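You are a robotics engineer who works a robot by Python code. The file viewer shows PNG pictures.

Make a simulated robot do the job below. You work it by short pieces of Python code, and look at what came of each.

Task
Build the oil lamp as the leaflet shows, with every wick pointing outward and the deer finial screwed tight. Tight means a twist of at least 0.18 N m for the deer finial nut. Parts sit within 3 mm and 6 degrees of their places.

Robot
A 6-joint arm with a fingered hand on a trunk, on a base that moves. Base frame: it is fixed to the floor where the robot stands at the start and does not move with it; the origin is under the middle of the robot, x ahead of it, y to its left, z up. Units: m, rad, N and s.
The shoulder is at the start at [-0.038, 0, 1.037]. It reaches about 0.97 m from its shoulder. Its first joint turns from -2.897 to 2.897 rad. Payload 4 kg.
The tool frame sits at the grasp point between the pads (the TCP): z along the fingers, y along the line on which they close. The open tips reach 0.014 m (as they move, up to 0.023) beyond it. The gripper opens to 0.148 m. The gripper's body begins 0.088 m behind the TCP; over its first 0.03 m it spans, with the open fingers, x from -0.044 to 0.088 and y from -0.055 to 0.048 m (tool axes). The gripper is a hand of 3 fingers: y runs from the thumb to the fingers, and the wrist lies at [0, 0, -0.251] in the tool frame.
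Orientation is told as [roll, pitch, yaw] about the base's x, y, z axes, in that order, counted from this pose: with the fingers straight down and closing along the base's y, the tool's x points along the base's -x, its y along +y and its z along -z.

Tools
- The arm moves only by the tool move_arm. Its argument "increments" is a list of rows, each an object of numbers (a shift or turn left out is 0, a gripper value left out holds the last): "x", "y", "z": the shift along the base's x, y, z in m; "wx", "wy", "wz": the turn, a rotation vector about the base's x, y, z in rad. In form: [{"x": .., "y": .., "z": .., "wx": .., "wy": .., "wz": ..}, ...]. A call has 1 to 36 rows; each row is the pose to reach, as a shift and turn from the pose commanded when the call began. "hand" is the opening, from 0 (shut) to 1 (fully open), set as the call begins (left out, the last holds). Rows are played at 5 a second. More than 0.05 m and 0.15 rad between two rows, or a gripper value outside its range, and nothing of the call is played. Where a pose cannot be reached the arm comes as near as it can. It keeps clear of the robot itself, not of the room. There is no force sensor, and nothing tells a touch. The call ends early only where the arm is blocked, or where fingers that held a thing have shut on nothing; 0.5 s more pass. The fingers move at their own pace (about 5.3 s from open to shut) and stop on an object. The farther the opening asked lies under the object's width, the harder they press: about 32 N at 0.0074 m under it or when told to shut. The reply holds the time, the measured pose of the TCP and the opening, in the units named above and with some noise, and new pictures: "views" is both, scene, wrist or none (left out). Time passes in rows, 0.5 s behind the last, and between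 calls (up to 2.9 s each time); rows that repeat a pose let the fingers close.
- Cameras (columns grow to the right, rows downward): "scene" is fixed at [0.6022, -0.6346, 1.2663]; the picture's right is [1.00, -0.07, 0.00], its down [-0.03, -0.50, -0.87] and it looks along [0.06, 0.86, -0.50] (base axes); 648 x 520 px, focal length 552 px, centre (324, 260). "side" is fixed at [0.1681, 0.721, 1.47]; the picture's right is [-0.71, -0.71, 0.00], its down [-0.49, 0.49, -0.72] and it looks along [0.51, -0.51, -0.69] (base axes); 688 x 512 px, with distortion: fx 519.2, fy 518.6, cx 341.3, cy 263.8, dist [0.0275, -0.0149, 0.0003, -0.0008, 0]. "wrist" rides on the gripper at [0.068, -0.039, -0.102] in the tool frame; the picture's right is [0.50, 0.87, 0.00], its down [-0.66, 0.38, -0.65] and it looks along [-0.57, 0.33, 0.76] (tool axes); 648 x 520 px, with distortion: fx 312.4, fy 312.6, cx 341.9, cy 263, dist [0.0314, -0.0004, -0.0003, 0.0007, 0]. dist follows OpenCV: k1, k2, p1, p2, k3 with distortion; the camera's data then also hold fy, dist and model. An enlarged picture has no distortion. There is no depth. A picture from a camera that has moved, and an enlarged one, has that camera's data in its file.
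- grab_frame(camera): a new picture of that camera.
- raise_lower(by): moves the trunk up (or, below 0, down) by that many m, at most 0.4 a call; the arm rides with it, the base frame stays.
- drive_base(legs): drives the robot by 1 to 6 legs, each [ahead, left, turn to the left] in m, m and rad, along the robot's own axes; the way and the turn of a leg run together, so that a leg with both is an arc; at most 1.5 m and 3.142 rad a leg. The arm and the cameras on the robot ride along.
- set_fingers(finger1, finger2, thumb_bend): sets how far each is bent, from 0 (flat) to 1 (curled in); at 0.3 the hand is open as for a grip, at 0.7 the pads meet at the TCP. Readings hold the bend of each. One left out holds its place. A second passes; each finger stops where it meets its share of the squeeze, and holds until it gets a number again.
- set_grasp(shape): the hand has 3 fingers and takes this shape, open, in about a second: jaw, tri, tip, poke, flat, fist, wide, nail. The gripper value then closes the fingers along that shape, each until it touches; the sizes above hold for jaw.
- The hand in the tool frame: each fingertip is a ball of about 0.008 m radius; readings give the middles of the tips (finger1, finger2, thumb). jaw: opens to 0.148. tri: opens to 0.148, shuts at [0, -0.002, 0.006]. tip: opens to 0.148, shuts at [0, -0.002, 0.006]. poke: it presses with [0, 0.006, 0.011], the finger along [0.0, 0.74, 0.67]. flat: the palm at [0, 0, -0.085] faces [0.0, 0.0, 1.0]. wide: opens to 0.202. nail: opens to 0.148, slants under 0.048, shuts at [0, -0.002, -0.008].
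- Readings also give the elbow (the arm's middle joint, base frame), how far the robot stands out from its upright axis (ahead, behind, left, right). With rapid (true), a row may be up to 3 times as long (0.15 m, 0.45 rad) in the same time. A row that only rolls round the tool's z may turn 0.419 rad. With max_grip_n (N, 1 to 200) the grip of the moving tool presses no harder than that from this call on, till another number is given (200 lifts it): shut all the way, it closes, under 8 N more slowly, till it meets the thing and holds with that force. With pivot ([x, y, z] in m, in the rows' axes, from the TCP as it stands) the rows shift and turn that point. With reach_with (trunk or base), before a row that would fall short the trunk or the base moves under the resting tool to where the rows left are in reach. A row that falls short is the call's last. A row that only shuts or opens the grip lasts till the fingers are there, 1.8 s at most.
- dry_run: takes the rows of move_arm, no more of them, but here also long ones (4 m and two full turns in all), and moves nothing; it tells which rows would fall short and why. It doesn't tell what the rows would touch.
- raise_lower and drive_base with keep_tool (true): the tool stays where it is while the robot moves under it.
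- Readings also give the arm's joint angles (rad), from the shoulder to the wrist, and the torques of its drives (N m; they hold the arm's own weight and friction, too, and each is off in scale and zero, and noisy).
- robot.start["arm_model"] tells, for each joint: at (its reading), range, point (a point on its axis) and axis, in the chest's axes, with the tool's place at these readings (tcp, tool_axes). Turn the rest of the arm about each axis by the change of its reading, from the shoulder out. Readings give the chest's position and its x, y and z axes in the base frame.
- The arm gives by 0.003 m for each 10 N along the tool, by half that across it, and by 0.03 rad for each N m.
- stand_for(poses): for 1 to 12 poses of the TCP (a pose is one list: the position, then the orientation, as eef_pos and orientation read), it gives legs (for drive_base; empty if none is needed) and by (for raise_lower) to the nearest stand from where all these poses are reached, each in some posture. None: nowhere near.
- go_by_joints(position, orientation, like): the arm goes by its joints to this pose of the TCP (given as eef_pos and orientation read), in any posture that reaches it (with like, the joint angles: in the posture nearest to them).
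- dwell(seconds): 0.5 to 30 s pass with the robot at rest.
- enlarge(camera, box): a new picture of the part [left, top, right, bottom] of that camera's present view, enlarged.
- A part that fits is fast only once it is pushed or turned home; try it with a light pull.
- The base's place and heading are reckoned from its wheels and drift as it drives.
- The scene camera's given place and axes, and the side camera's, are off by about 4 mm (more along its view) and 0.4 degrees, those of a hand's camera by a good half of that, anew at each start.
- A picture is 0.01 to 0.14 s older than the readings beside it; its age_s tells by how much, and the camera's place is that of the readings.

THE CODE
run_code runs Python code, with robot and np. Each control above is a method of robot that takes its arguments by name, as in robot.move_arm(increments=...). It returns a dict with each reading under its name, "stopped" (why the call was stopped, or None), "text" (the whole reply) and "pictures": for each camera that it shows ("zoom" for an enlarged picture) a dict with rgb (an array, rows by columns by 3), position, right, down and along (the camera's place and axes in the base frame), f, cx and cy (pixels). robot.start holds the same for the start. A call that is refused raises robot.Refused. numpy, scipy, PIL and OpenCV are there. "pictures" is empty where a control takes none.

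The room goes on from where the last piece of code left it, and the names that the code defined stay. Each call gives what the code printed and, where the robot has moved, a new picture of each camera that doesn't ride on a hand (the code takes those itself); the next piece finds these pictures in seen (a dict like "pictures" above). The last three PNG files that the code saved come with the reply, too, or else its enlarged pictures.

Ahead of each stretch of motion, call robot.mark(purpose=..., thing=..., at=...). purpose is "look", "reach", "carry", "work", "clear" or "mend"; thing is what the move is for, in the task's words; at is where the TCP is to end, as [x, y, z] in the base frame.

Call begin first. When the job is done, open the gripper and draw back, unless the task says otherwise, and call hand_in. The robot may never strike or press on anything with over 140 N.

Request:
begin()

```text
The code runs in /workdir/runs/start0.
time_s: 0.0
eef_pos: [0.3744, -0.1316, 0.9887]
orientation: [0.0, 0.001, 0.0]
gripper_width: 0.1482
shape: jaw
bend: [0.3, 0.3, 0.3]
fingertips: [[0.071, 0.0413, 0.0066], [-0.071, 0.0407, 0.0063], [0.0008, -0.082, 0.0057]]
joint angles: [0.344, 0.051, 0.0, 1.916, 0.073, 1.002, -1.948]
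joint torques: [-0.17, -11.29, 0.94, -6.27, -0.14, -0.04, 0.02]
elbow: [0.0805, -0.0188, 1.3935]
trunk travel left (down, up): [-0.188, 0.129]
robot x, y, heading: [-0.0006, -0.0014, 0.001]
stands out: [0.456, 0.311, 0.331, 0.26]
chest position: [-0.0666, -0.001, 1.0414]
chest axes: [[0.9831, 0.0, -0.1831], [0.0, 1.0, 0.0], [0.1831, 0.0, 0.9831]]
at 0 s; pictures: scene, side
```

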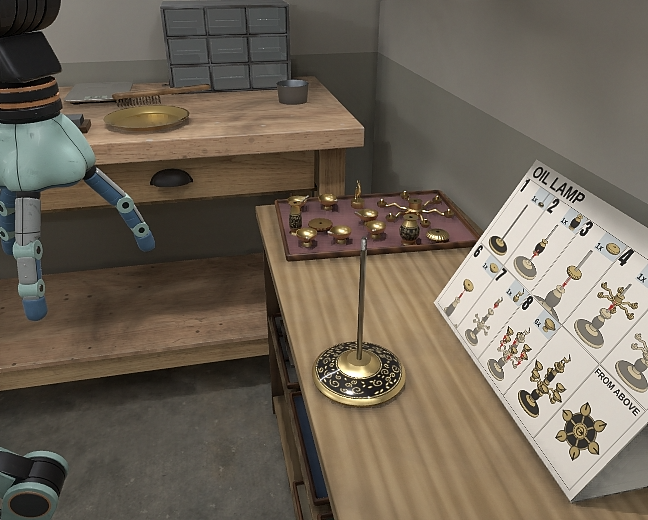

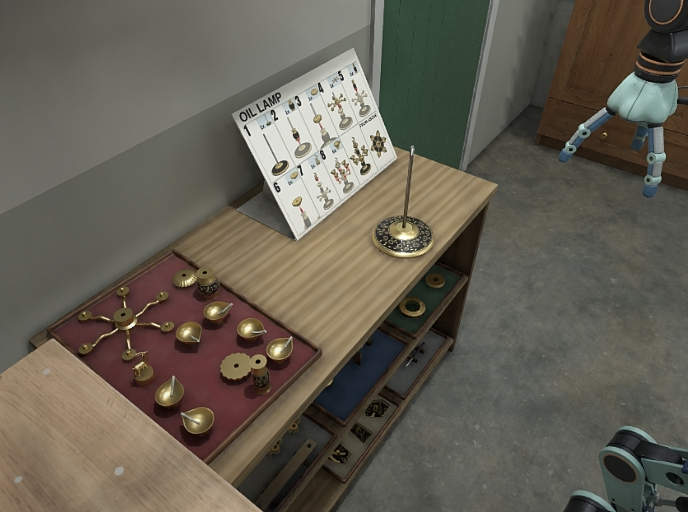

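```python
from PIL import Image
import cv2
print(robot.start.keys())
print(robot.start['arm_model'])
def save(p,name):
    Image.fromarray(p['rgb']).save(name)
r=robot.enlarge(camera='scene',box=[430,150,648,350]); save(r['pictures']['zoom'],'a.png'); print(r['pictures']['zoom']['rgb'].shape)
r=robot.enlarge(camera='scene',box=[440,300,648,510]); save(r['pictures']['zoom'],'b.png')
r=robot.enlarge(camera='side',box=[225,40,405,245]); save(r['pictures']['zoom'],'c.png')
print({k:v for k,v in r['pictures']['zoom'].items() if k!='rgb'})
print(r['text'])
```

```text
dict_keys(['stopped', 'text', 'time_s', 'eef_pos', 'orientation', 'gripper_width', 'shape', 'bend', 'fingertips', 'joint angles', 'joint torques', 'elbow', 'trunk travel left (down, up)', 'robot x, y, heading', 'stands out', 'chest position', 'chest axes', 'pictures', 'arm_model'])
{'at': [0.34331, 0.05061, 0.0, 1.91585, 0.07313, 1.00269, -1.94814], 'range': [[-2.86234, 2.86234], [-1.46608, 2.05949], [0.0, 0.0], [0.03491, 2.56563], [-2.86234, 2.86234], [-2.00713, 2.00713], [-3.00197, 3.00197]], 'point': [[0.03, 0.0, -0.1675], [0.03, 0.0, 0.0], [0.0353, -0.0019, 0.1122], [0.0836, -0.0192, 0.372], [0.1935, -0.0584, 0.3645], [0.3977, -0.1314, 0.2739], [0.4105, -0.1314, 0.2051]], 'axis': [[0.0, 0.0, -1.0], [0.3366, 0.9416, 0.0], [0.0, 0.0, 0.0], [0.3366, 0.9416, 0.0], [0.8689, -0.3106, -0.3854], [0.3623, 0.9296, 0.0674], [0.1832, -0.0001, -0.9831]], 'slides': [False, False, False, False, False, False, False], 'tcp': [0.4436, -0.1315, 0.0274], 'tool_axes': [[-0.9831, 0.0, -0.1832], [0.0, 1.0, -0.0001], [0.1832, -0.0001, -0.9831]]}
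(520, 648, 3)
{'position': array([0.1681, 0.721 , 1.47  ]), 'right': array([-0.7084, -0.7058,  0.    ]), 'down': array([-0.4882,  0.4901, -0.7222]), 'along': array([ 0.5097, -0.5116, -0.6917]), 'f': 1295.3, 'cx': 409.3, 'cy': 556.5, 'age_s': 0.074}
2.49 times; it has an f, cx and cy of its own
at 0 s; pictures: a.png, b.png, c.png
```

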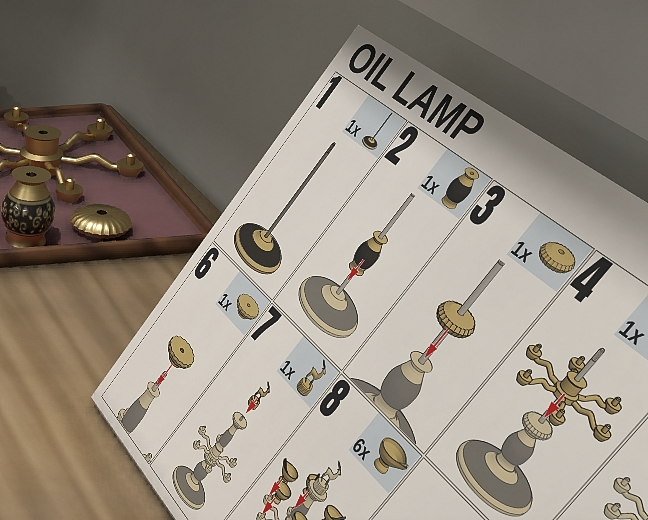

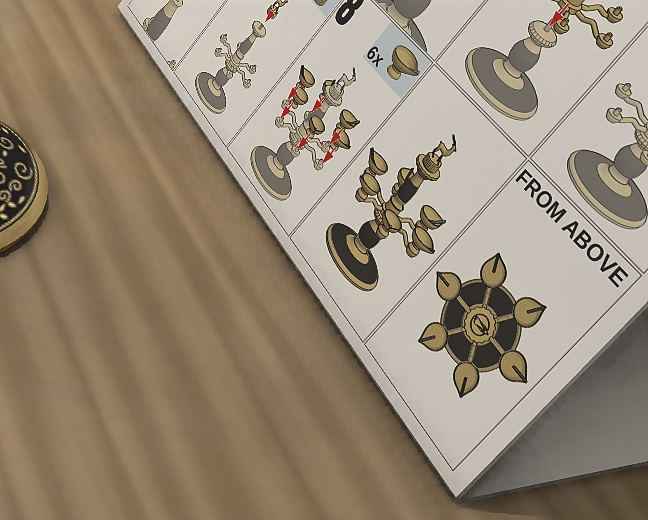

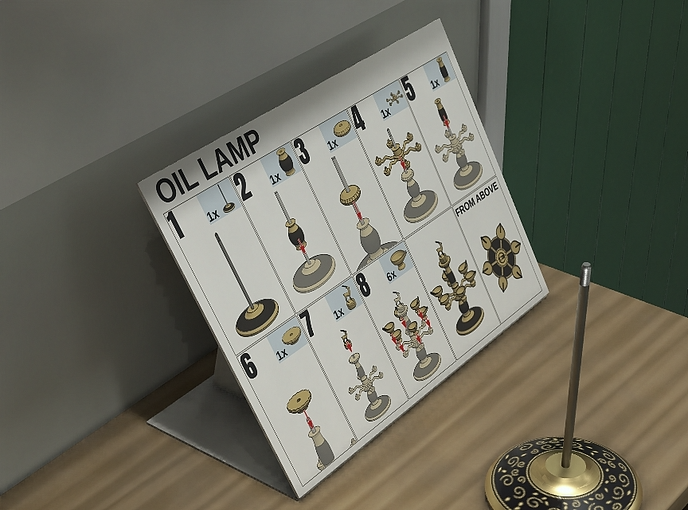

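```python
def zoom(cam,box,name=None):
    r=robot.enlarge(camera=cam,box=[int(b) for b in box]); p=r['pictures']['zoom']
    if name: save(p,name)
    return p
zoom('scene',[505,195,615,290],'a.png')
zoom('scene',[530,230,648,340],'b.png')
zoom('scene',[435,245,535,345],'c.png')
```

```text
at 0 s; pictures: a.png, b.png, c.png
```

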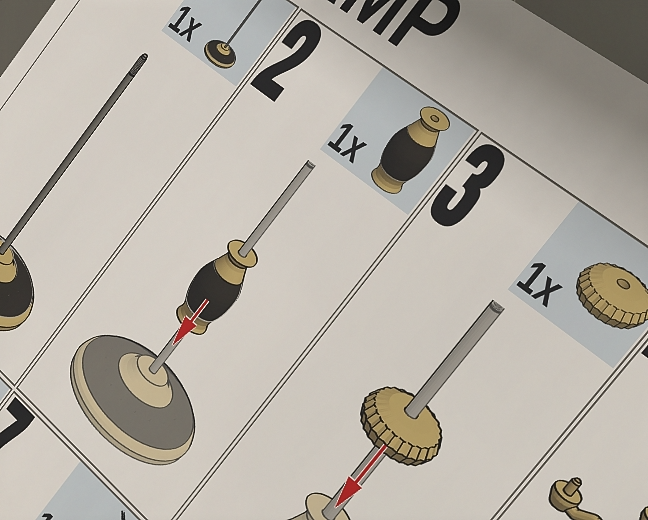

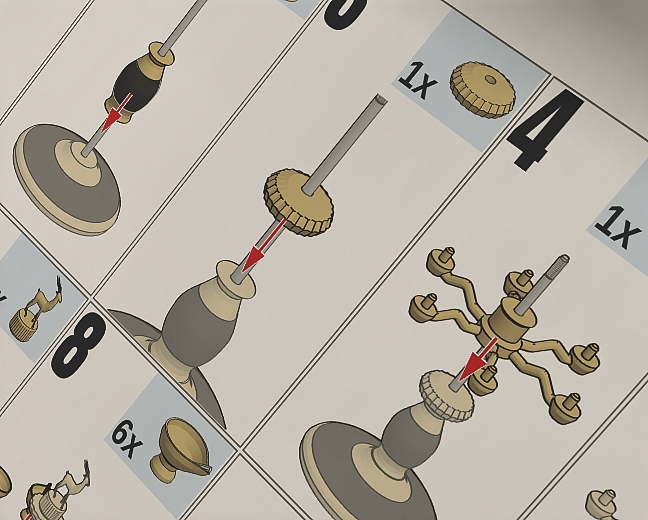

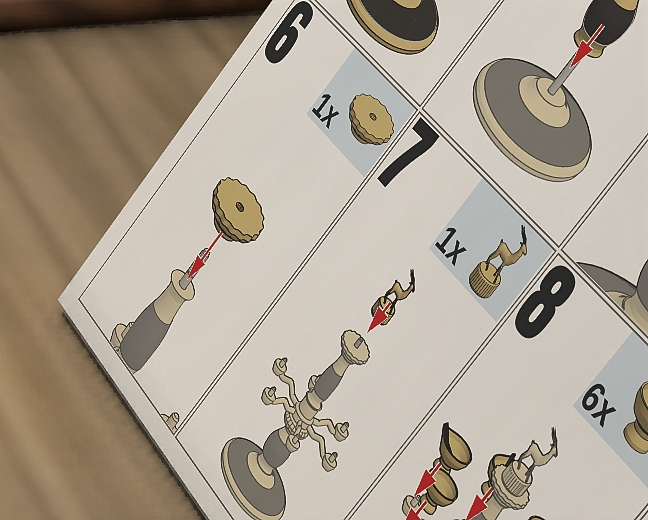

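```python
zoom('side',[290,55,390,150],'a.png')
zoom('side',[265,150,355,240],'b.png')
zoom('scene',[480,315,590,420],'c.png')
```

```text
at 0 s; pictures: a.png, b.png, c.png
```

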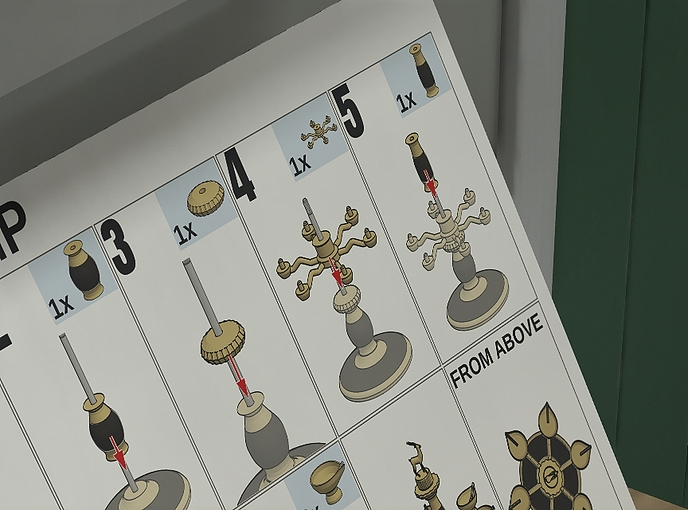

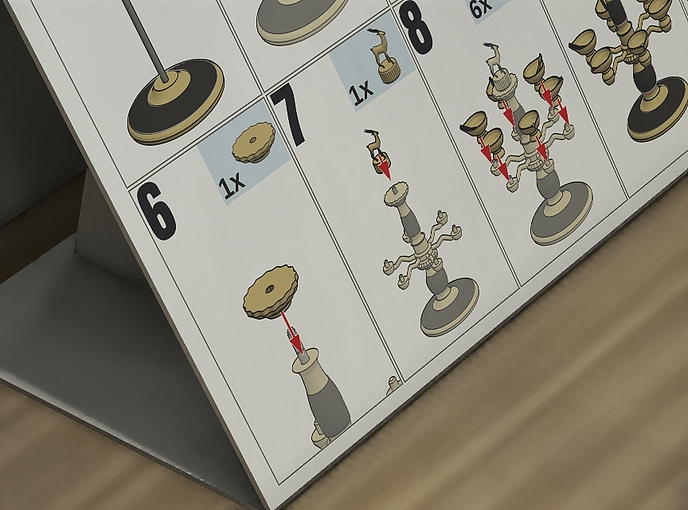

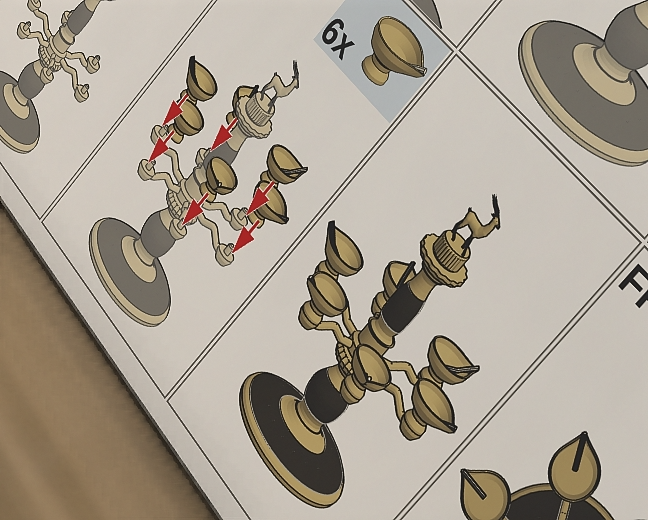

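```python
zoom('side',[60,250,320,450],'a.png')
zoom('scene',[275,170,385,260],'b.png')
zoom('scene',[365,170,475,260],'c.png')
```

```text
at 0 s; pictures: a.png, b.png, c.png
```

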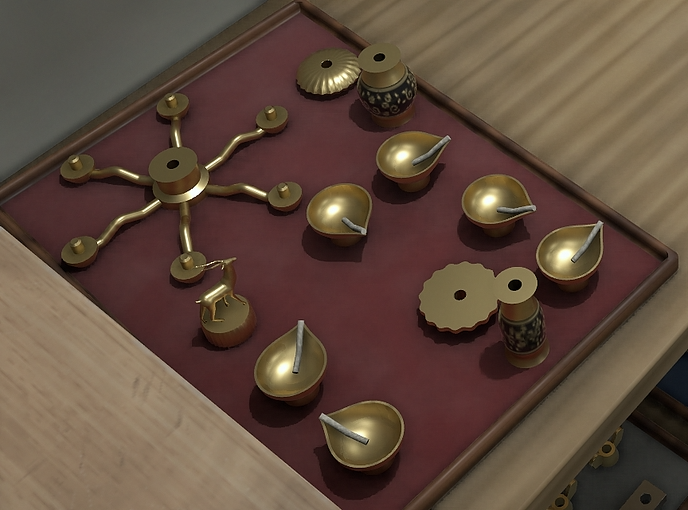

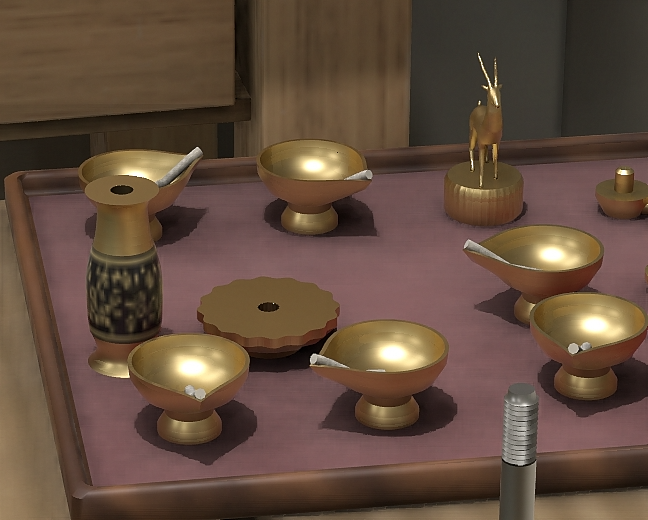

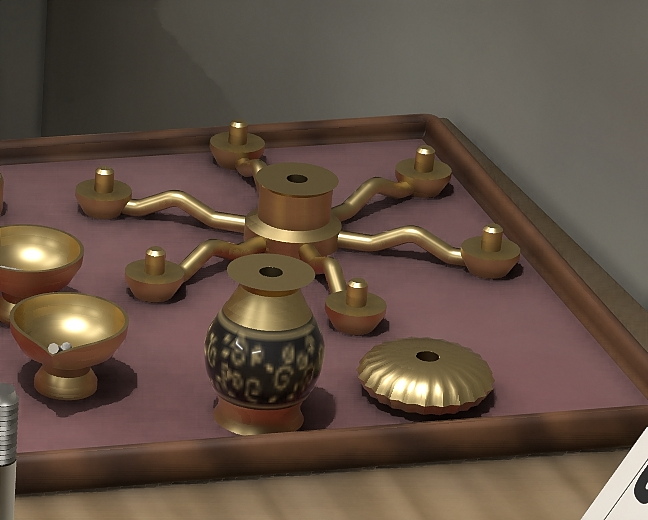

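```python
r=robot.grab_frame(camera='wrist'); save(r['pictures']['wrist'],'a.png')
print({k:v for k,v in r['pictures']['wrist'].items() if k!='rgb'})
print(r['text'])
zs=zoom('scene',[270,225,450,415],'b.png')
zd=zoom('side',[340,135,470,265],'c.png')
for c in ['scene','side']:
    print({k:v for k,v in robot.start['pictures'][c].items() if k!='rgb'})
```

```text
{'position': array([ 0.3062, -0.1703,  1.0893]), 'right': array([-0.4994,  0.8663, -0.0013]), 'down': array([0.6557, 0.3791, 0.6529]), 'along': array([ 0.5662,  0.3252, -0.7574]), 'f': 312.4, 'cx': 341.9, 'cy': 263.0, 'fy': 312.6, 'dist': array([ 0.0314, -0.0004, -0.0003,  0.0007,  0.    ]), 'model': 'radial', 'age_s': 0.049}
taken
{'position': array([ 0.6022, -0.6346,  1.2663]), 'right': array([ 0.9979, -0.0652,  0.    ]), 'down': array([-0.0325, -0.4977, -0.8667]), 'along': array([ 0.0565,  0.8649, -0.4987]), 'f': 552.5, 'cx': 324.0, 'cy': 260.0, 'age_s': 0.053}
{'position': array([0.1681, 0.721 , 1.47  ]), 'right': array([-0.7084, -0.7058,  0.    ]), 'down': array([-0.4882,  0.4901, -0.7222]), 'along': array([ 0.5097, -0.5116, -0.6917]), 'f': 519.2, 'cx': 341.3, 'cy': 263.8, 'fy': 518.6, 'dist': array([ 0.0275, -0.0149,  0.0003, -0.0008,  0.    ]), 'model': 'radial', 'age_s': 0.074}
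at 0 s; pictures: a.png, b.png, c.png
```

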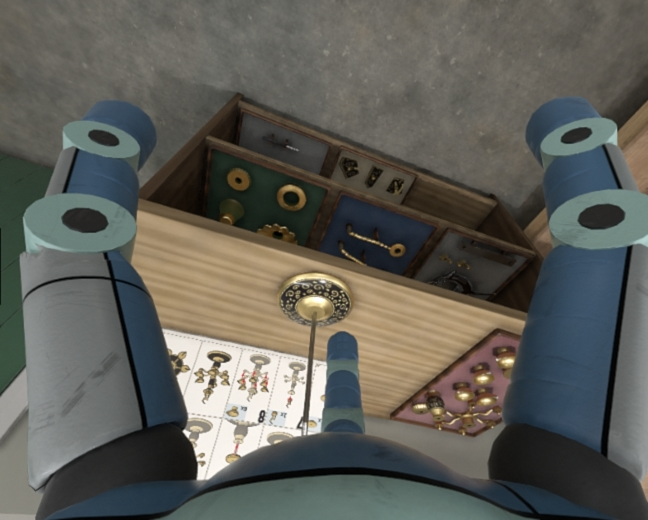

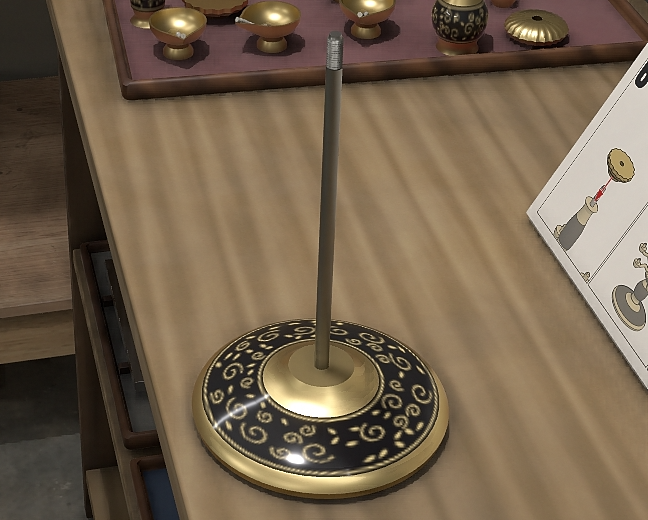

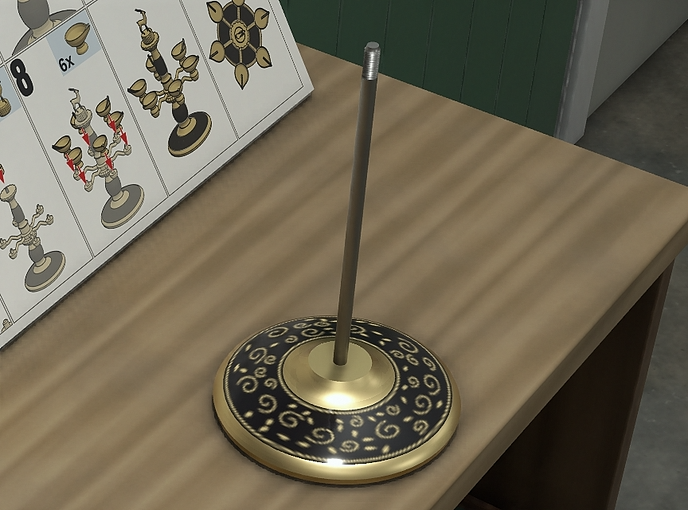

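```python
import pickle, os
from scipy.spatial.transform import Rotation as Rot
from scipy.optimize import least_squares
np.set_printoptions(precision=4,suppress=True,linewidth=160)
def camR(p):
    R=np.array([p['right'],p['down'],p['along']],float)
    U,S,Vt=np.linalg.svd(R); return U@Vt
def norm_xy(p,uv):
    uv=np.array(uv,float).reshape(-1,2)
    K=np.array([[p['f'],0,p['cx']],[0,p.get('fy',p['f']),p['cy']],[0,0,1]])
    d=np.array(p['dist'],float) if 'dist' in p else np.zeros(5)
    return cv2.undistortPoints(uv.reshape(-1,1,2),K,d).reshape(-1,2)
def ray(p,uv):
    n=norm_xy(p,uv)[0]; d=camR(p).T@np.array([n[0],n[1],1]); return np.array(p['position'],float),d/np.linalg.norm(d)
def proj(p,X):
    X=np.array(X,float).reshape(-1,3); Xc=(X-np.array(p['position']))@camR(p).T
    K=np.array([[p['f'],0,p['cx']],[0,p.get('fy',p['f']),p['cy']],[0,0,1]])
    d=np.array(p['dist'],float) if 'dist' in p else np.zeros(5)
    uv,_=cv2.projectPoints(Xc.reshape(-1,1,3),np.zeros(3),np.zeros(3),K,d); return uv.reshape(-1,2)
def tri(rays):
    A=np.zeros((3,3));b=np.zeros(3)
    for o,d in rays:
        M=np.eye(3)-np.outer(d,d);A+=M;b+=M@o
    X=np.linalg.solve(A,b)
    return X,[float(np.linalg.norm(np.cross(X-o,d))) for o,d in rays]
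def onz(p,uv,z):
    o,d=ray(p,uv); return o+d*(z-o[2])/d[2]
S0=robot.start['pictures']['scene'];D0=robot.start['pictures']['side']
print(tri([ray(zs,(335,35)),ray(zd,(373,45))]))
print(tri([ray(zs,(321,365)),ray(zd,(340,360))]))
def zoomat(cam,X,name=None,mag=6,ref=None):
    p0=ref if ref is not None else {'scene':S0,'side':D0}[cam]
    H,W=p0['rgb'].shape[:2]
    u,v=proj(p0,X)[0]; w=W/mag;h=H/mag
    l=int(round(min(max(u-w/2,0),W-w)));t=int(round(min(max(v-h/2,0),H-h)))
    return zoom(cam,[l,t,min(W,l+round(w)),min(H,t+round(h))],name)
X,_=tri([ray(zs,(335,35)),ray(zd,(373,45))])
z1=zoomat('scene',X,'a.png');z2=zoomat('side',X,'b.png')
print({k:v for k,v in z1.items() if k!='rgb'},{k:v for k,v in z2.items() if k!='rgb'})
```

```text
(array([ 0.6959, -0.0055,  0.9353]), [0.0008876458187878313, 0.00088764581878799])
(array([ 0.6952, -0.0049,  0.7339]), [0.00031847542938257456, 0.00031847542938248424])
{'position': array([ 0.6022, -0.6346,  1.2663]), 'right': array([ 0.9979, -0.0652,  0.    ]), 'down': array([-0.0325, -0.4977, -0.8667]), 'along': array([ 0.0565,  0.8649, -0.4987]), 'f': 3302.6, 'cx': 78.9, 'cy': 394.5, 'age_s': 0.053} {'position': array([0.1681, 0.721 , 1.47  ]), 'right': array([-0.7084, -0.7058,  0.    ]), 'down': array([-0.4882,  0.4901, -0.7222]), 'along': array([ 0.5097, -0.5116, -0.6917]), 'f': 3111.8, 'cx': -82.4, 'cy': 957.2, 'age_s': 0.074}
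at 0 s; pictures: a.png, b.png
```

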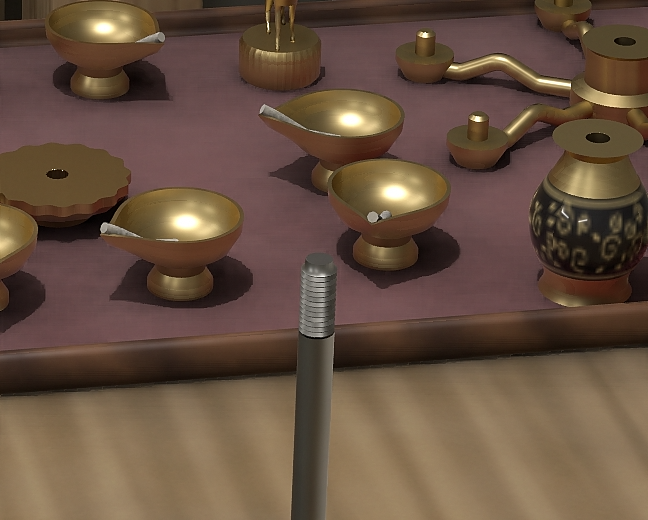

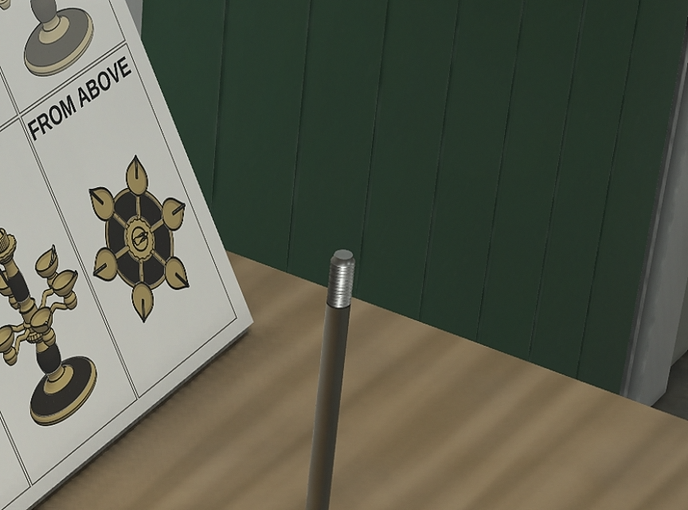

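```python
rodS,rodD=z1,z2
dA=zoom('side',[160,255,275,341],'a.png')
dB=zoom('side',[68,280,183,366],'b.png')
dC=zoom('side',[195,312,310,398],'c.png')
```

```text
at 0 s; pictures: a.png, b.png, c.png
```

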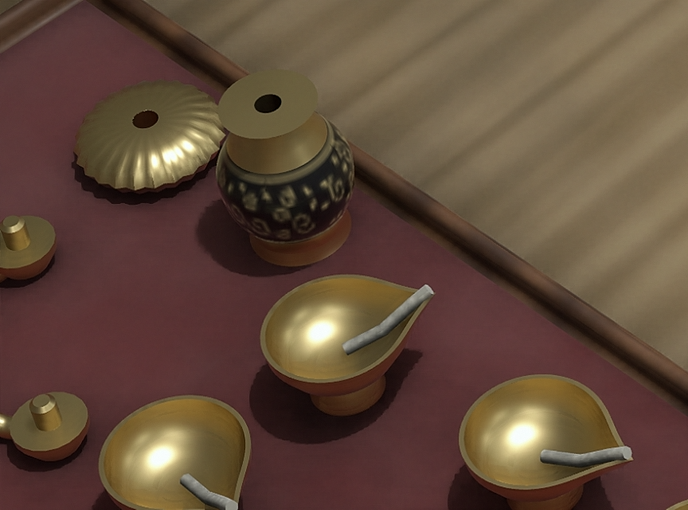

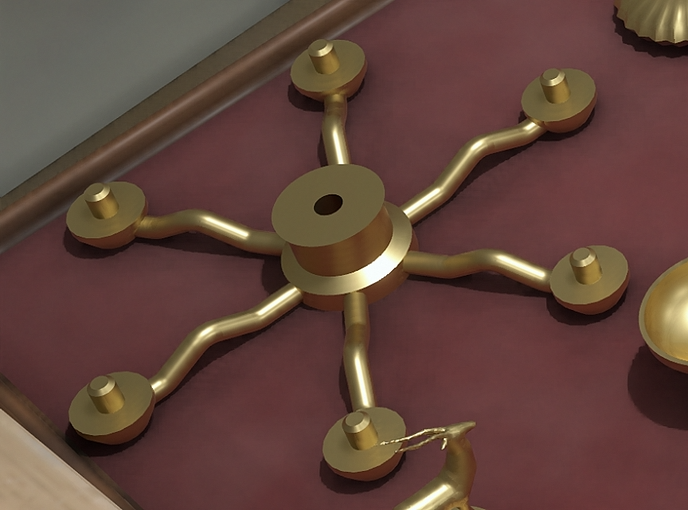

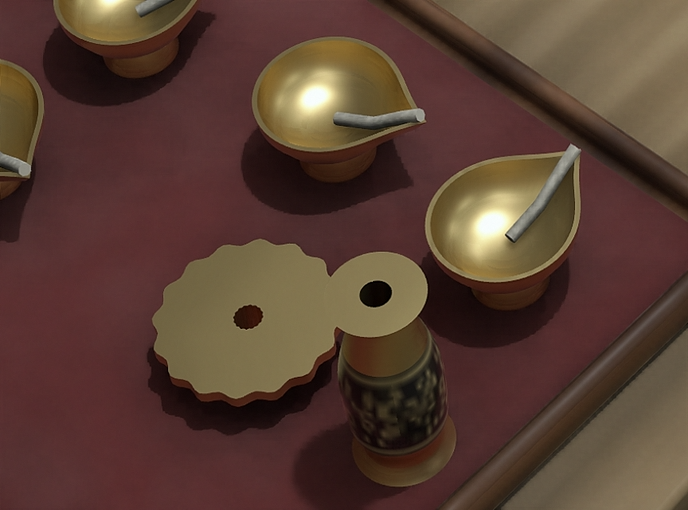

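```python
dD=zoom('side',[115,348,230,440],'a.png')
sA=zoom('scene',[280,172,388,259],'b.png')
sB=zoom('scene',[355,172,463,259],'c.png')
```

```text
at 0 s; pictures: a.png, b.png, c.png
```

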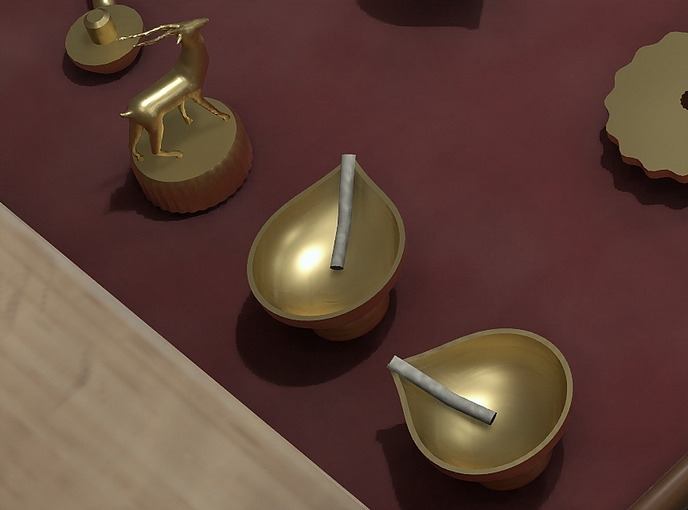

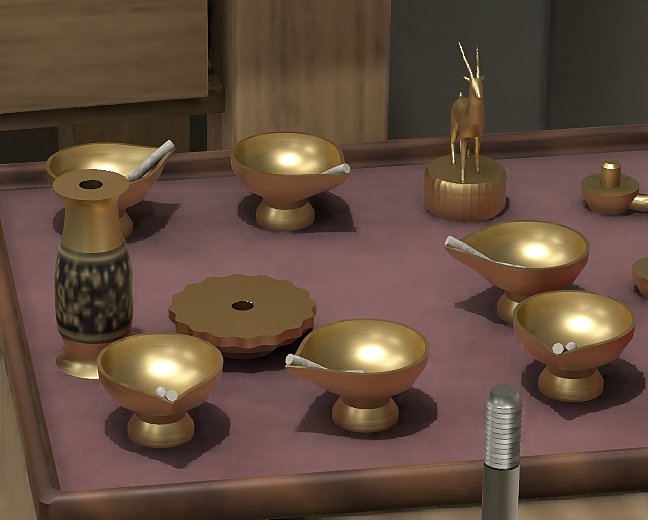

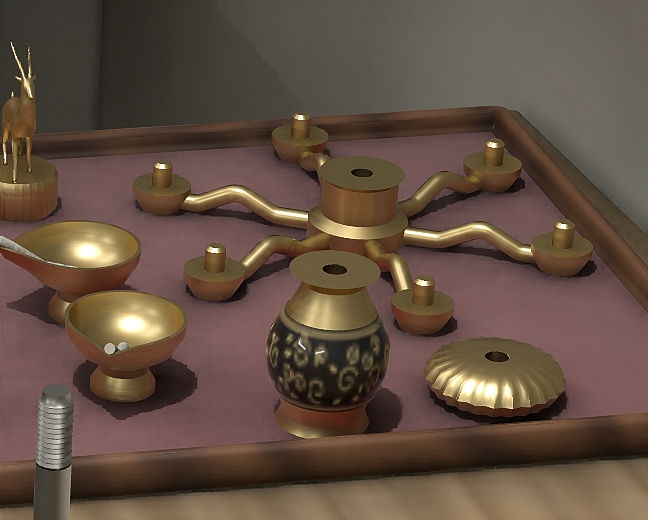

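```python
F={ # name: (scene pic, uv),(side pic, uv)
'rodtop':((rodS,(319.5,258.5)),(rodD,(343.5,254.5))),
'vase':((sB,(335,269)),(dA,(267.5,103))),
'collar':((sB,(496.5,356)),(dA,(145,119))),
'hub':((sB,(362,172.5)),(dB,(328,204))),
'slim':((sA,(91,184.5)),(dC,(375.5,293.5))),
'cap':((sA,(242.5,305)),(dC,(248,316.5))),
'peg1':((sB,(424,279)),(dB,(553,75))),
'peg2':((sB,(564.5,223)),(dB,(320.5,46))),
'peg3':((sB,(495.5,141.5)),(dB,(96,190))),
'peg4':((sB,(301.5,116.5)),(dB,(101,383))),
'peg5':((sB,(162.5,163.5)),(dB,(356,418))),
'peg6':((sB,(215.5,246.5)),(dB,(583,255))),
'wickA':((sA,(171,396)),(dC,(574,148))),
'wickB':((sA,(289,360)),(dC,(421,116))),
'wickC':((sA,(558,349)),(dA,(429,290))),
'wickE':((sA,(347,169)),(dD,(349,156))),
'wickF':((sA,(171,144)),(dD,(393,361))),
}
P={}
for k,(a,b) in F.items():
    X,e=tri([ray(*a),ray(*b)]);P[k]=X;print(k,X,round(e[0]*2000,2))
pg=np.array([P['peg%d'%i] for i in range(1,7)]);print(pg.mean(0),np.linalg.norm(pg-pg.mean(0),axis=1),np.degrees(np.arctan2(*(pg-pg.mean(0))[:,[1,0]].T)))
hS=zoom('scene',[0,150,220,330],'a.png'); hD=zoom('side',[540,90,688,200],'b.png')
print(proj(hS,[0.3744,-0.1316-0.082,0.9887-0.006]),proj(hS,[0.3744+0.071,-0.1316+0.041,0.9887-0.006]),proj(hS,[0.3744-0.071,-0.1316+0.041,0.9887-0.006]))
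print(proj(hD,[0.3744,-0.1316-0.082,0.9887-0.006]),proj(hD,[0.3744+0.071,-0.1316+0.041,0.9887-0.006]),proj(hD,[0.3744-0.071,-0.1316+0.041,0.9887-0.006]))
```

```text
rodtop [ 0.6959 -0.0052  0.9357] 1.09
vase [0.8538 0.403  0.7664] 2.7
collar [0.9196 0.4174 0.7227] 2.89
hub [0.8989 0.5579 0.7339] 3.04
slim [0.6118 0.4648 0.7777] 1.43
cap [0.6673 0.4756 0.7223] 1.59
peg1 [0.9059 0.4761 0.7259] 2.72
peg2 [0.9725 0.5236 0.7255] 3.08
peg3 [0.9653 0.6052 0.7251] 3.06
peg4 [0.8913 0.6389 0.7243] 3.78
peg5 [0.8247 0.5914 0.7253] 3.2
peg6 [0.8322 0.5102 0.7255] 2.33
wickA [0.6367 0.3749 0.7376] 1.8
wickB [0.6791 0.3995 0.7375] 1.35
wickC [0.7751 0.4022 0.7376] 2.03
wickE [0.7142 0.5659 0.7366] 1.79
wickF [0.6456 0.5945 0.7369] 1.75
[0.8986 0.5575 0.7253] [0.0818 0.0813 0.0819 0.0817 0.0813 0.0816] [ -84.9092  -24.6789   35.5523   95.1714  155.4072 -144.5173]
[[110.644 459.343]] [[428.0177 265.3071]] [[ 41.0805 276.9816]]
[[431.0562 262.2312]] [[101.2298 315.1522]] [[486.2303 475.6623]]
at 0 s; pictures: a.png, b.png
```

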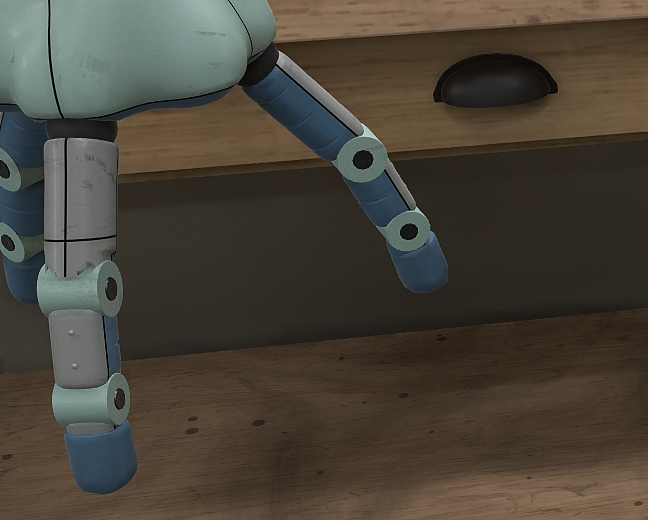

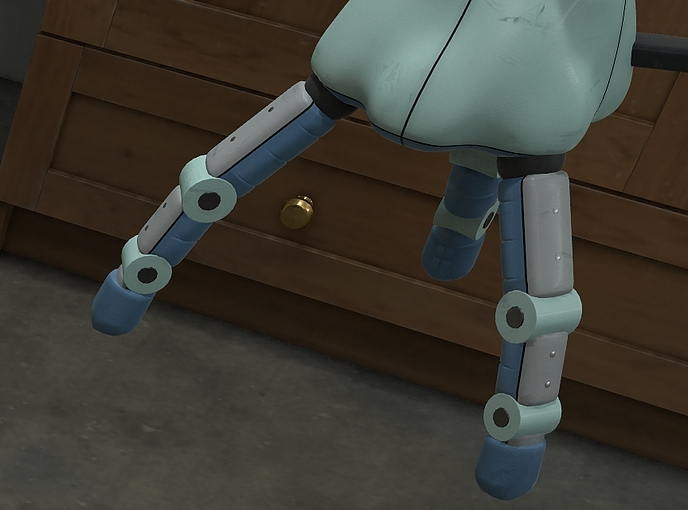

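```python
# table and bench corners
print('table far-left corner', onz(S0,(256,207),0.70), 'front edge', onz(S0,(334,518),0.70), onz(D0,(497,185),0.70), onz(D0,(232,481),0.70))
print('bench corner', tri([ray(S0,(364,127)),ray(D0,(52,338))]))
zb=tri([ray(S0,(364,127)),ray(D0,(52,338))])[0][2]
print('bench edge', onz(S0,(95,146),zb), onz(D0,(262,511),zb))
print('robot bit', tri([ray(S0,(25,495)),ray(D0,(622,470))]))
print('leaflet', tri([ray(S0,(434,304)),ray(D0,(297,241))]), tri([ray(S0,(537,159)),ray(D0,(232,113))]), tri([ray(S0,(572,501)),ray(D0,(397,158))]))
print('tray', tri([ray(S0,(287,258)),ray(D0,(320,351))]))
poses=[[0.772,0.585,0.72,0,0,0],[0.78,-0.05,0.86,0,0,0],[0.696,-0.005,1.03,0,0,0],[0.61,0.58,0.73,0,0,0]]
print(robot.stand_for(poses=poses)['text'])
print(robot.stand_for(poses=poses+[[0.9,0.558,0.73,0,0,0],[0.92,0.417,0.72,0,0,0]])['text'])
zoom('scene',[0,400,150,520],'a.png');zoom('side',[520,390,688,512],'b.png')
```

```text
table far-left corner [0.5161 0.6199 0.7   ] front edge [ 0.6394 -0.2389  0.7   ] [ 0.6597 -0.3332  0.7   ] [0.5208 0.5969 0.7   ]
bench corner (array([0.7866, 0.6819, 0.8776]), [0.00137652476422893, 0.0013765247642289866])
bench edge [0.1765 0.5738 0.8776] [0.3892 0.6221 0.8776]
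robot bit (array([0.1193, 0.0064, 0.4568]), [0.017499491152778192, 0.017499491152778247])
leaflet (array([0.8538, 0.1719, 0.7034]), [0.0011186265252512639, 0.0011186265252510973]) (array([1.0011, 0.1936, 0.9652]), [0.001990087598266291, 0.0019900875982666634]) (array([ 0.9144, -0.2407,  0.7079]), [1.0748571163346176e-06, 1.0748571165209686e-06])
tray (array([0.5928, 0.3463, 0.7094]), [0.002328623278773665, 0.002328623278773552])
legs: [[0.3, 0.225, 0.0]]
by: 0.0
legs: [[0.3, 0.3, 0.0], [0.0, 0.0, -0.262]]
by: 0.1
at 0 s; pictures: scene, side, a.png, b.png
```

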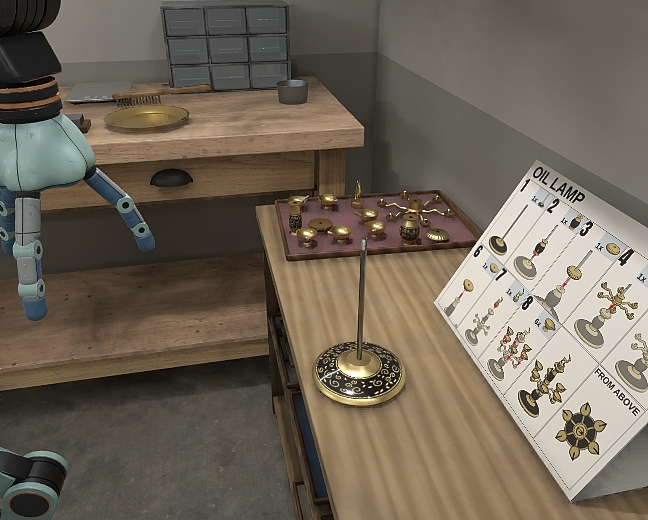

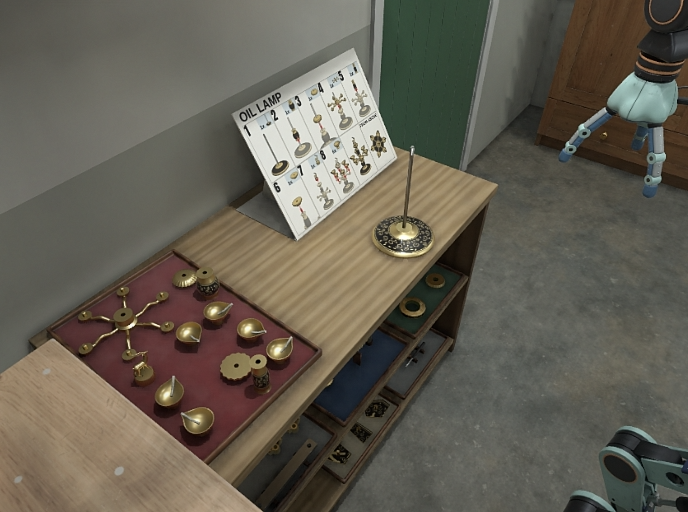

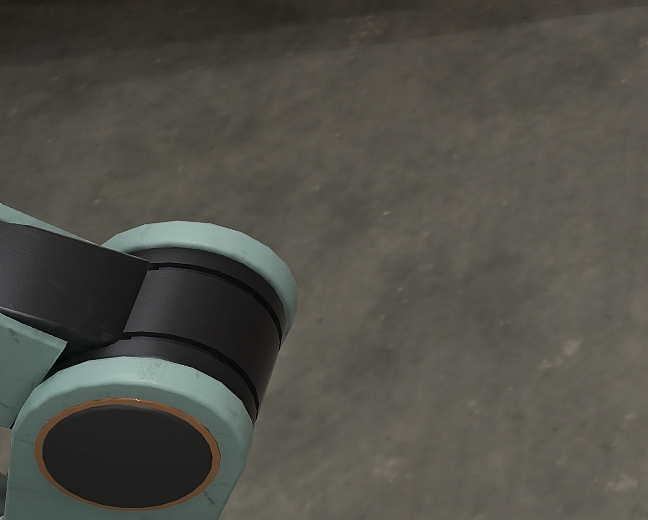

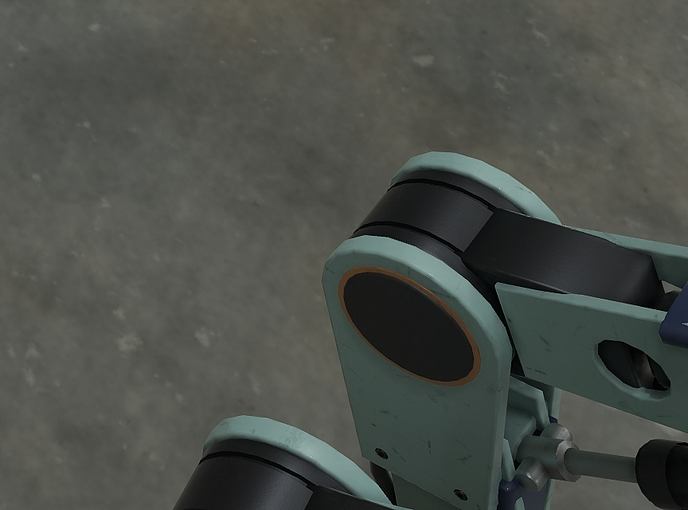

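```python
im=D0['rgb'].copy()
for x in np.arange(0.0,0.51,0.1):
    for y in np.arange(-0.3,0.41,0.1):
        u,v=proj(D0,[x,y,0.0])[0]
        cv2.circle(im,(int(u),int(v)),2,(255,255,0),-1); cv2.putText(im,'%d,%d'%(round(x*10),round(y*10)),(int(u)+2,int(v)-2),0,0.3,(255,255,0),1)
Image.fromarray(im).resize((1376,1024)).save('a.png')
for z in [0,0.1,0.2,0.3]:
    print(z,[onz(D0,(u,511),z)[:2] for u in (400,480,560,680)],[onz(S0,(0,v),z)[:2] for v in (400,450,519)])
print(tri([ray(S0,(29.5,498)),ray(D0,(600,450))]))
print(onz(D0,(590,505),0.25),onz(D0,(590,505),0.15),onz(D0,(625,450),0.5),onz(S0,(35,478),0.5))
```

```text
0 [array([0.4505, 0.2108]), array([0.2967, 0.0568]), array([ 0.1436, -0.0973]), array([-0.0854, -0.3279])] [array([-0.3442,  0.7351]), array([-0.2557,  0.5287]), array([-0.1588,  0.3026])]
0.1 [array([0.4313, 0.2455]), array([0.2879, 0.1019]), array([ 0.1452, -0.0416]), array([-0.0682, -0.2565])] [array([-0.2695,  0.6269]), array([-0.188 ,  0.4368]), array([-0.0987,  0.2286])]
0.2 [array([0.4121, 0.2802]), array([0.2792, 0.1471]), array([0.1469, 0.0141]), array([-0.0509, -0.1852])] [array([-0.1947,  0.5187]), array([-0.1202,  0.3449]), array([-0.0386,  0.1546])]
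0.3 [array([0.3928, 0.3149]), array([0.2705, 0.1923]), array([0.1486, 0.0697]), array([-0.0337, -0.1138])] [array([-0.12  ,  0.4106]), array([-0.0525,  0.2531]), array([0.0215, 0.0806])]
(array([ 0.1526, -0.0054,  0.4655]), [0.00015361805775659533, 0.00015361805775661249])
[ 0.1062 -0.0186  0.25  ] [ 0.1011 -0.0792  0.15  ] [ 0.1188 -0.015   0.5   ] [0.1663 0.0058 0.5   ]
at 0 s; pictures: a.png
```

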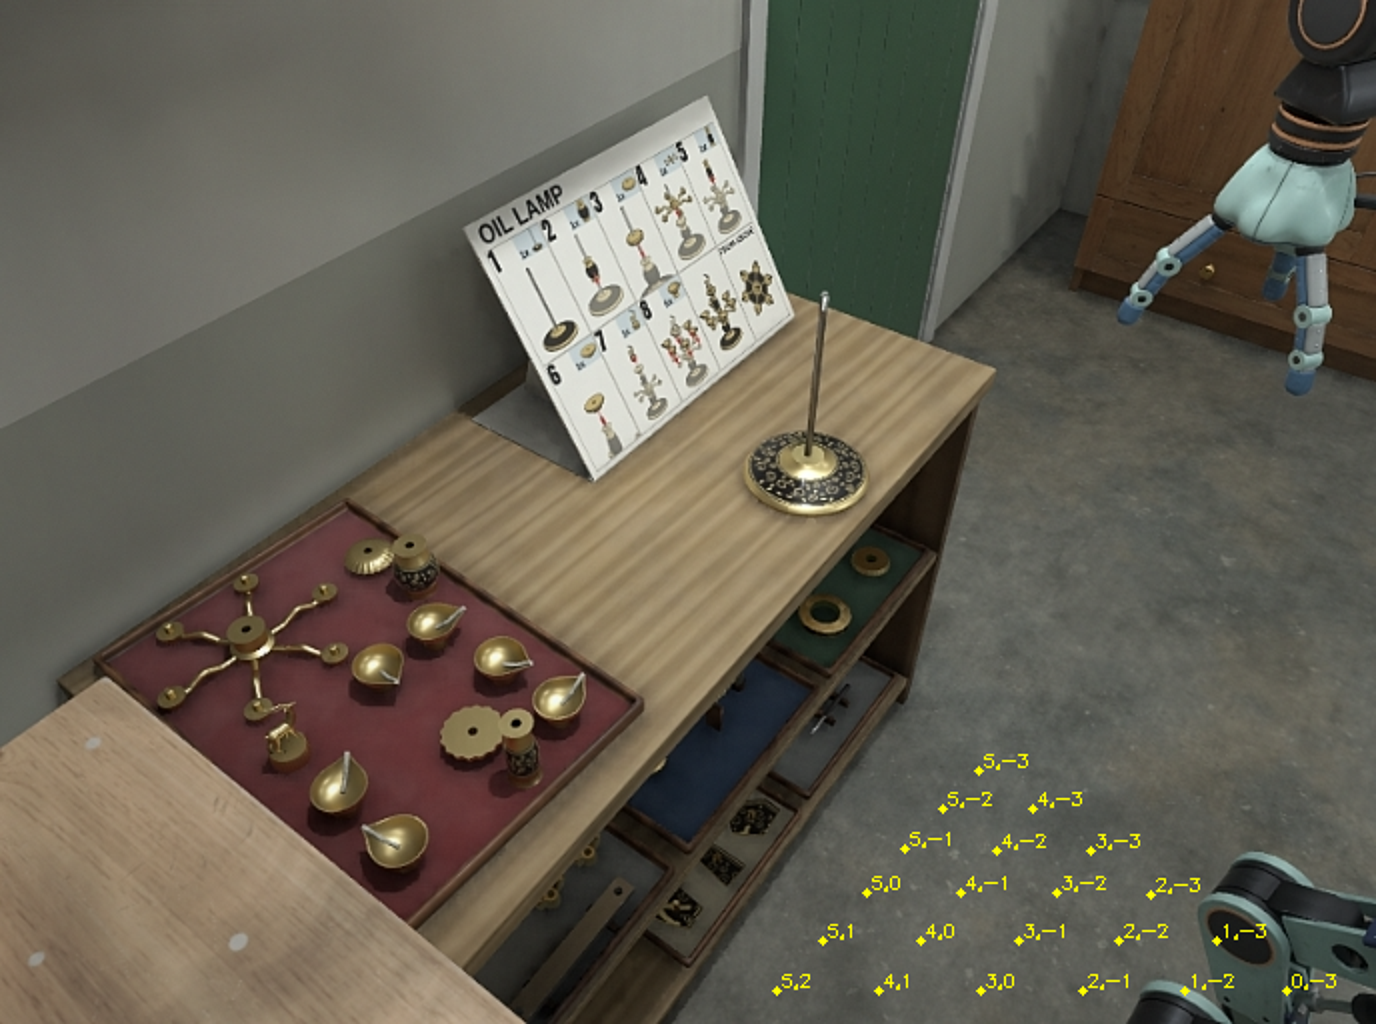

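```python
def circ(c,r,n=(0,0,1),N=72):
    n=np.array(n,float);n/=np.linalg.norm(n);a=np.cross(n,[0,1,0]);a/=np.linalg.norm(a);b=np.cross(n,a)
    t=np.linspace(0,2*np.pi,N,endpoint=False);return np.array(c)+r*(np.outer(np.cos(t),a)+np.outer(np.sin(t),b))
def crop(p,c,half=110,k=3,curves=(),pts=(),grid=True):
    u,v=(proj(p,c)[0] if len(c)==3 else c);l=int(u-half);t=int(v-half)
    M=np.array([[k,0,-(l-0.5)*k-0.5],[0,k,-(t-0.5)*k-0.5]],float)
    im=cv2.warpAffine(p['rgb'],M,(int(2*half*k),int(2*half*k)),flags=cv2.INTER_CUBIC)
    T=lambda uv:(np.array(uv)@M[:,:2].T+M[:,2])
    for cu in curves:
        for q in T(proj(p,cu)): cv2.circle(im,(int(round(q[0])),int(round(q[1]))),1,(0,255,0),-1)
    for q in pts:
        q=T(proj(p,q)[0] if len(q)==3 else q);cv2.drawMarker(im,(int(round(q[0])),int(round(q[1]))),(255,0,0),cv2.MARKER_CROSS,9,1)
    if grid:
        st=20 if half>45 else 10
        if half>150: st=50
        for g in range((l//st+1)*st,l+2*half,st):
            x=int(round(T([g,0])[0]));cv2.line(im,(x,0),(x,6),(255,255,255),1);cv2.putText(im,str(g),(x-11,17),0,0.35,(255,255,255),1)
        for g in range((t//st+1)*st,t+2*half,st):
            y=int(round(T([0,g])[1]));cv2.line(im,(0,y),(6,y),(255,255,255),1);cv2.putText(im,str(g),(8,y+4),0,0.35,(255,255,255),1)
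    return im
def show(name,*ims):
    h=max(i.shape[0] for i in ims)
    Image.fromarray(np.hstack([np.pad(i,((0,h-i.shape[0]),(0,4),(0,0))) for i in ims])).save(name)
def rings(top,prof): return [circ(top+np.array([0,0,dz]),r) for dz,r in prof]
pv=[(0,0.0046),(0,0.016),(-0.033,0.022),(-0.060,0.017)]
show('a.png',crop(sB,P['vase']-[0,0,.03],curves=rings(P['vase'],pv)),crop(dA,P['vase']-[0,0,.03],curves=rings(P['vase'],pv)))
pc=[(0,0.0046),(-0.008,0.026)]
show('b.png',crop(sB,P['collar']-[0,0,.008],85,4,curves=rings(P['collar'],pc)),crop(dA,P['collar']-[0,0,.008],85,4,curves=rings(P['collar'],pc)))
ph=[(0,0.0046),(0,0.017),(-0.019,0.0205),(-0.028,0.0205)]
show('c.png',crop(sB,P['hub']-[0,0,.015],85,4,curves=rings(P['hub'],ph)),crop(dB,P['hub']-[0,0,.015],85,4,curves=rings(P['hub'],ph)))
```

```text
at 0 s; pictures: a.png, b.png, c.png
```

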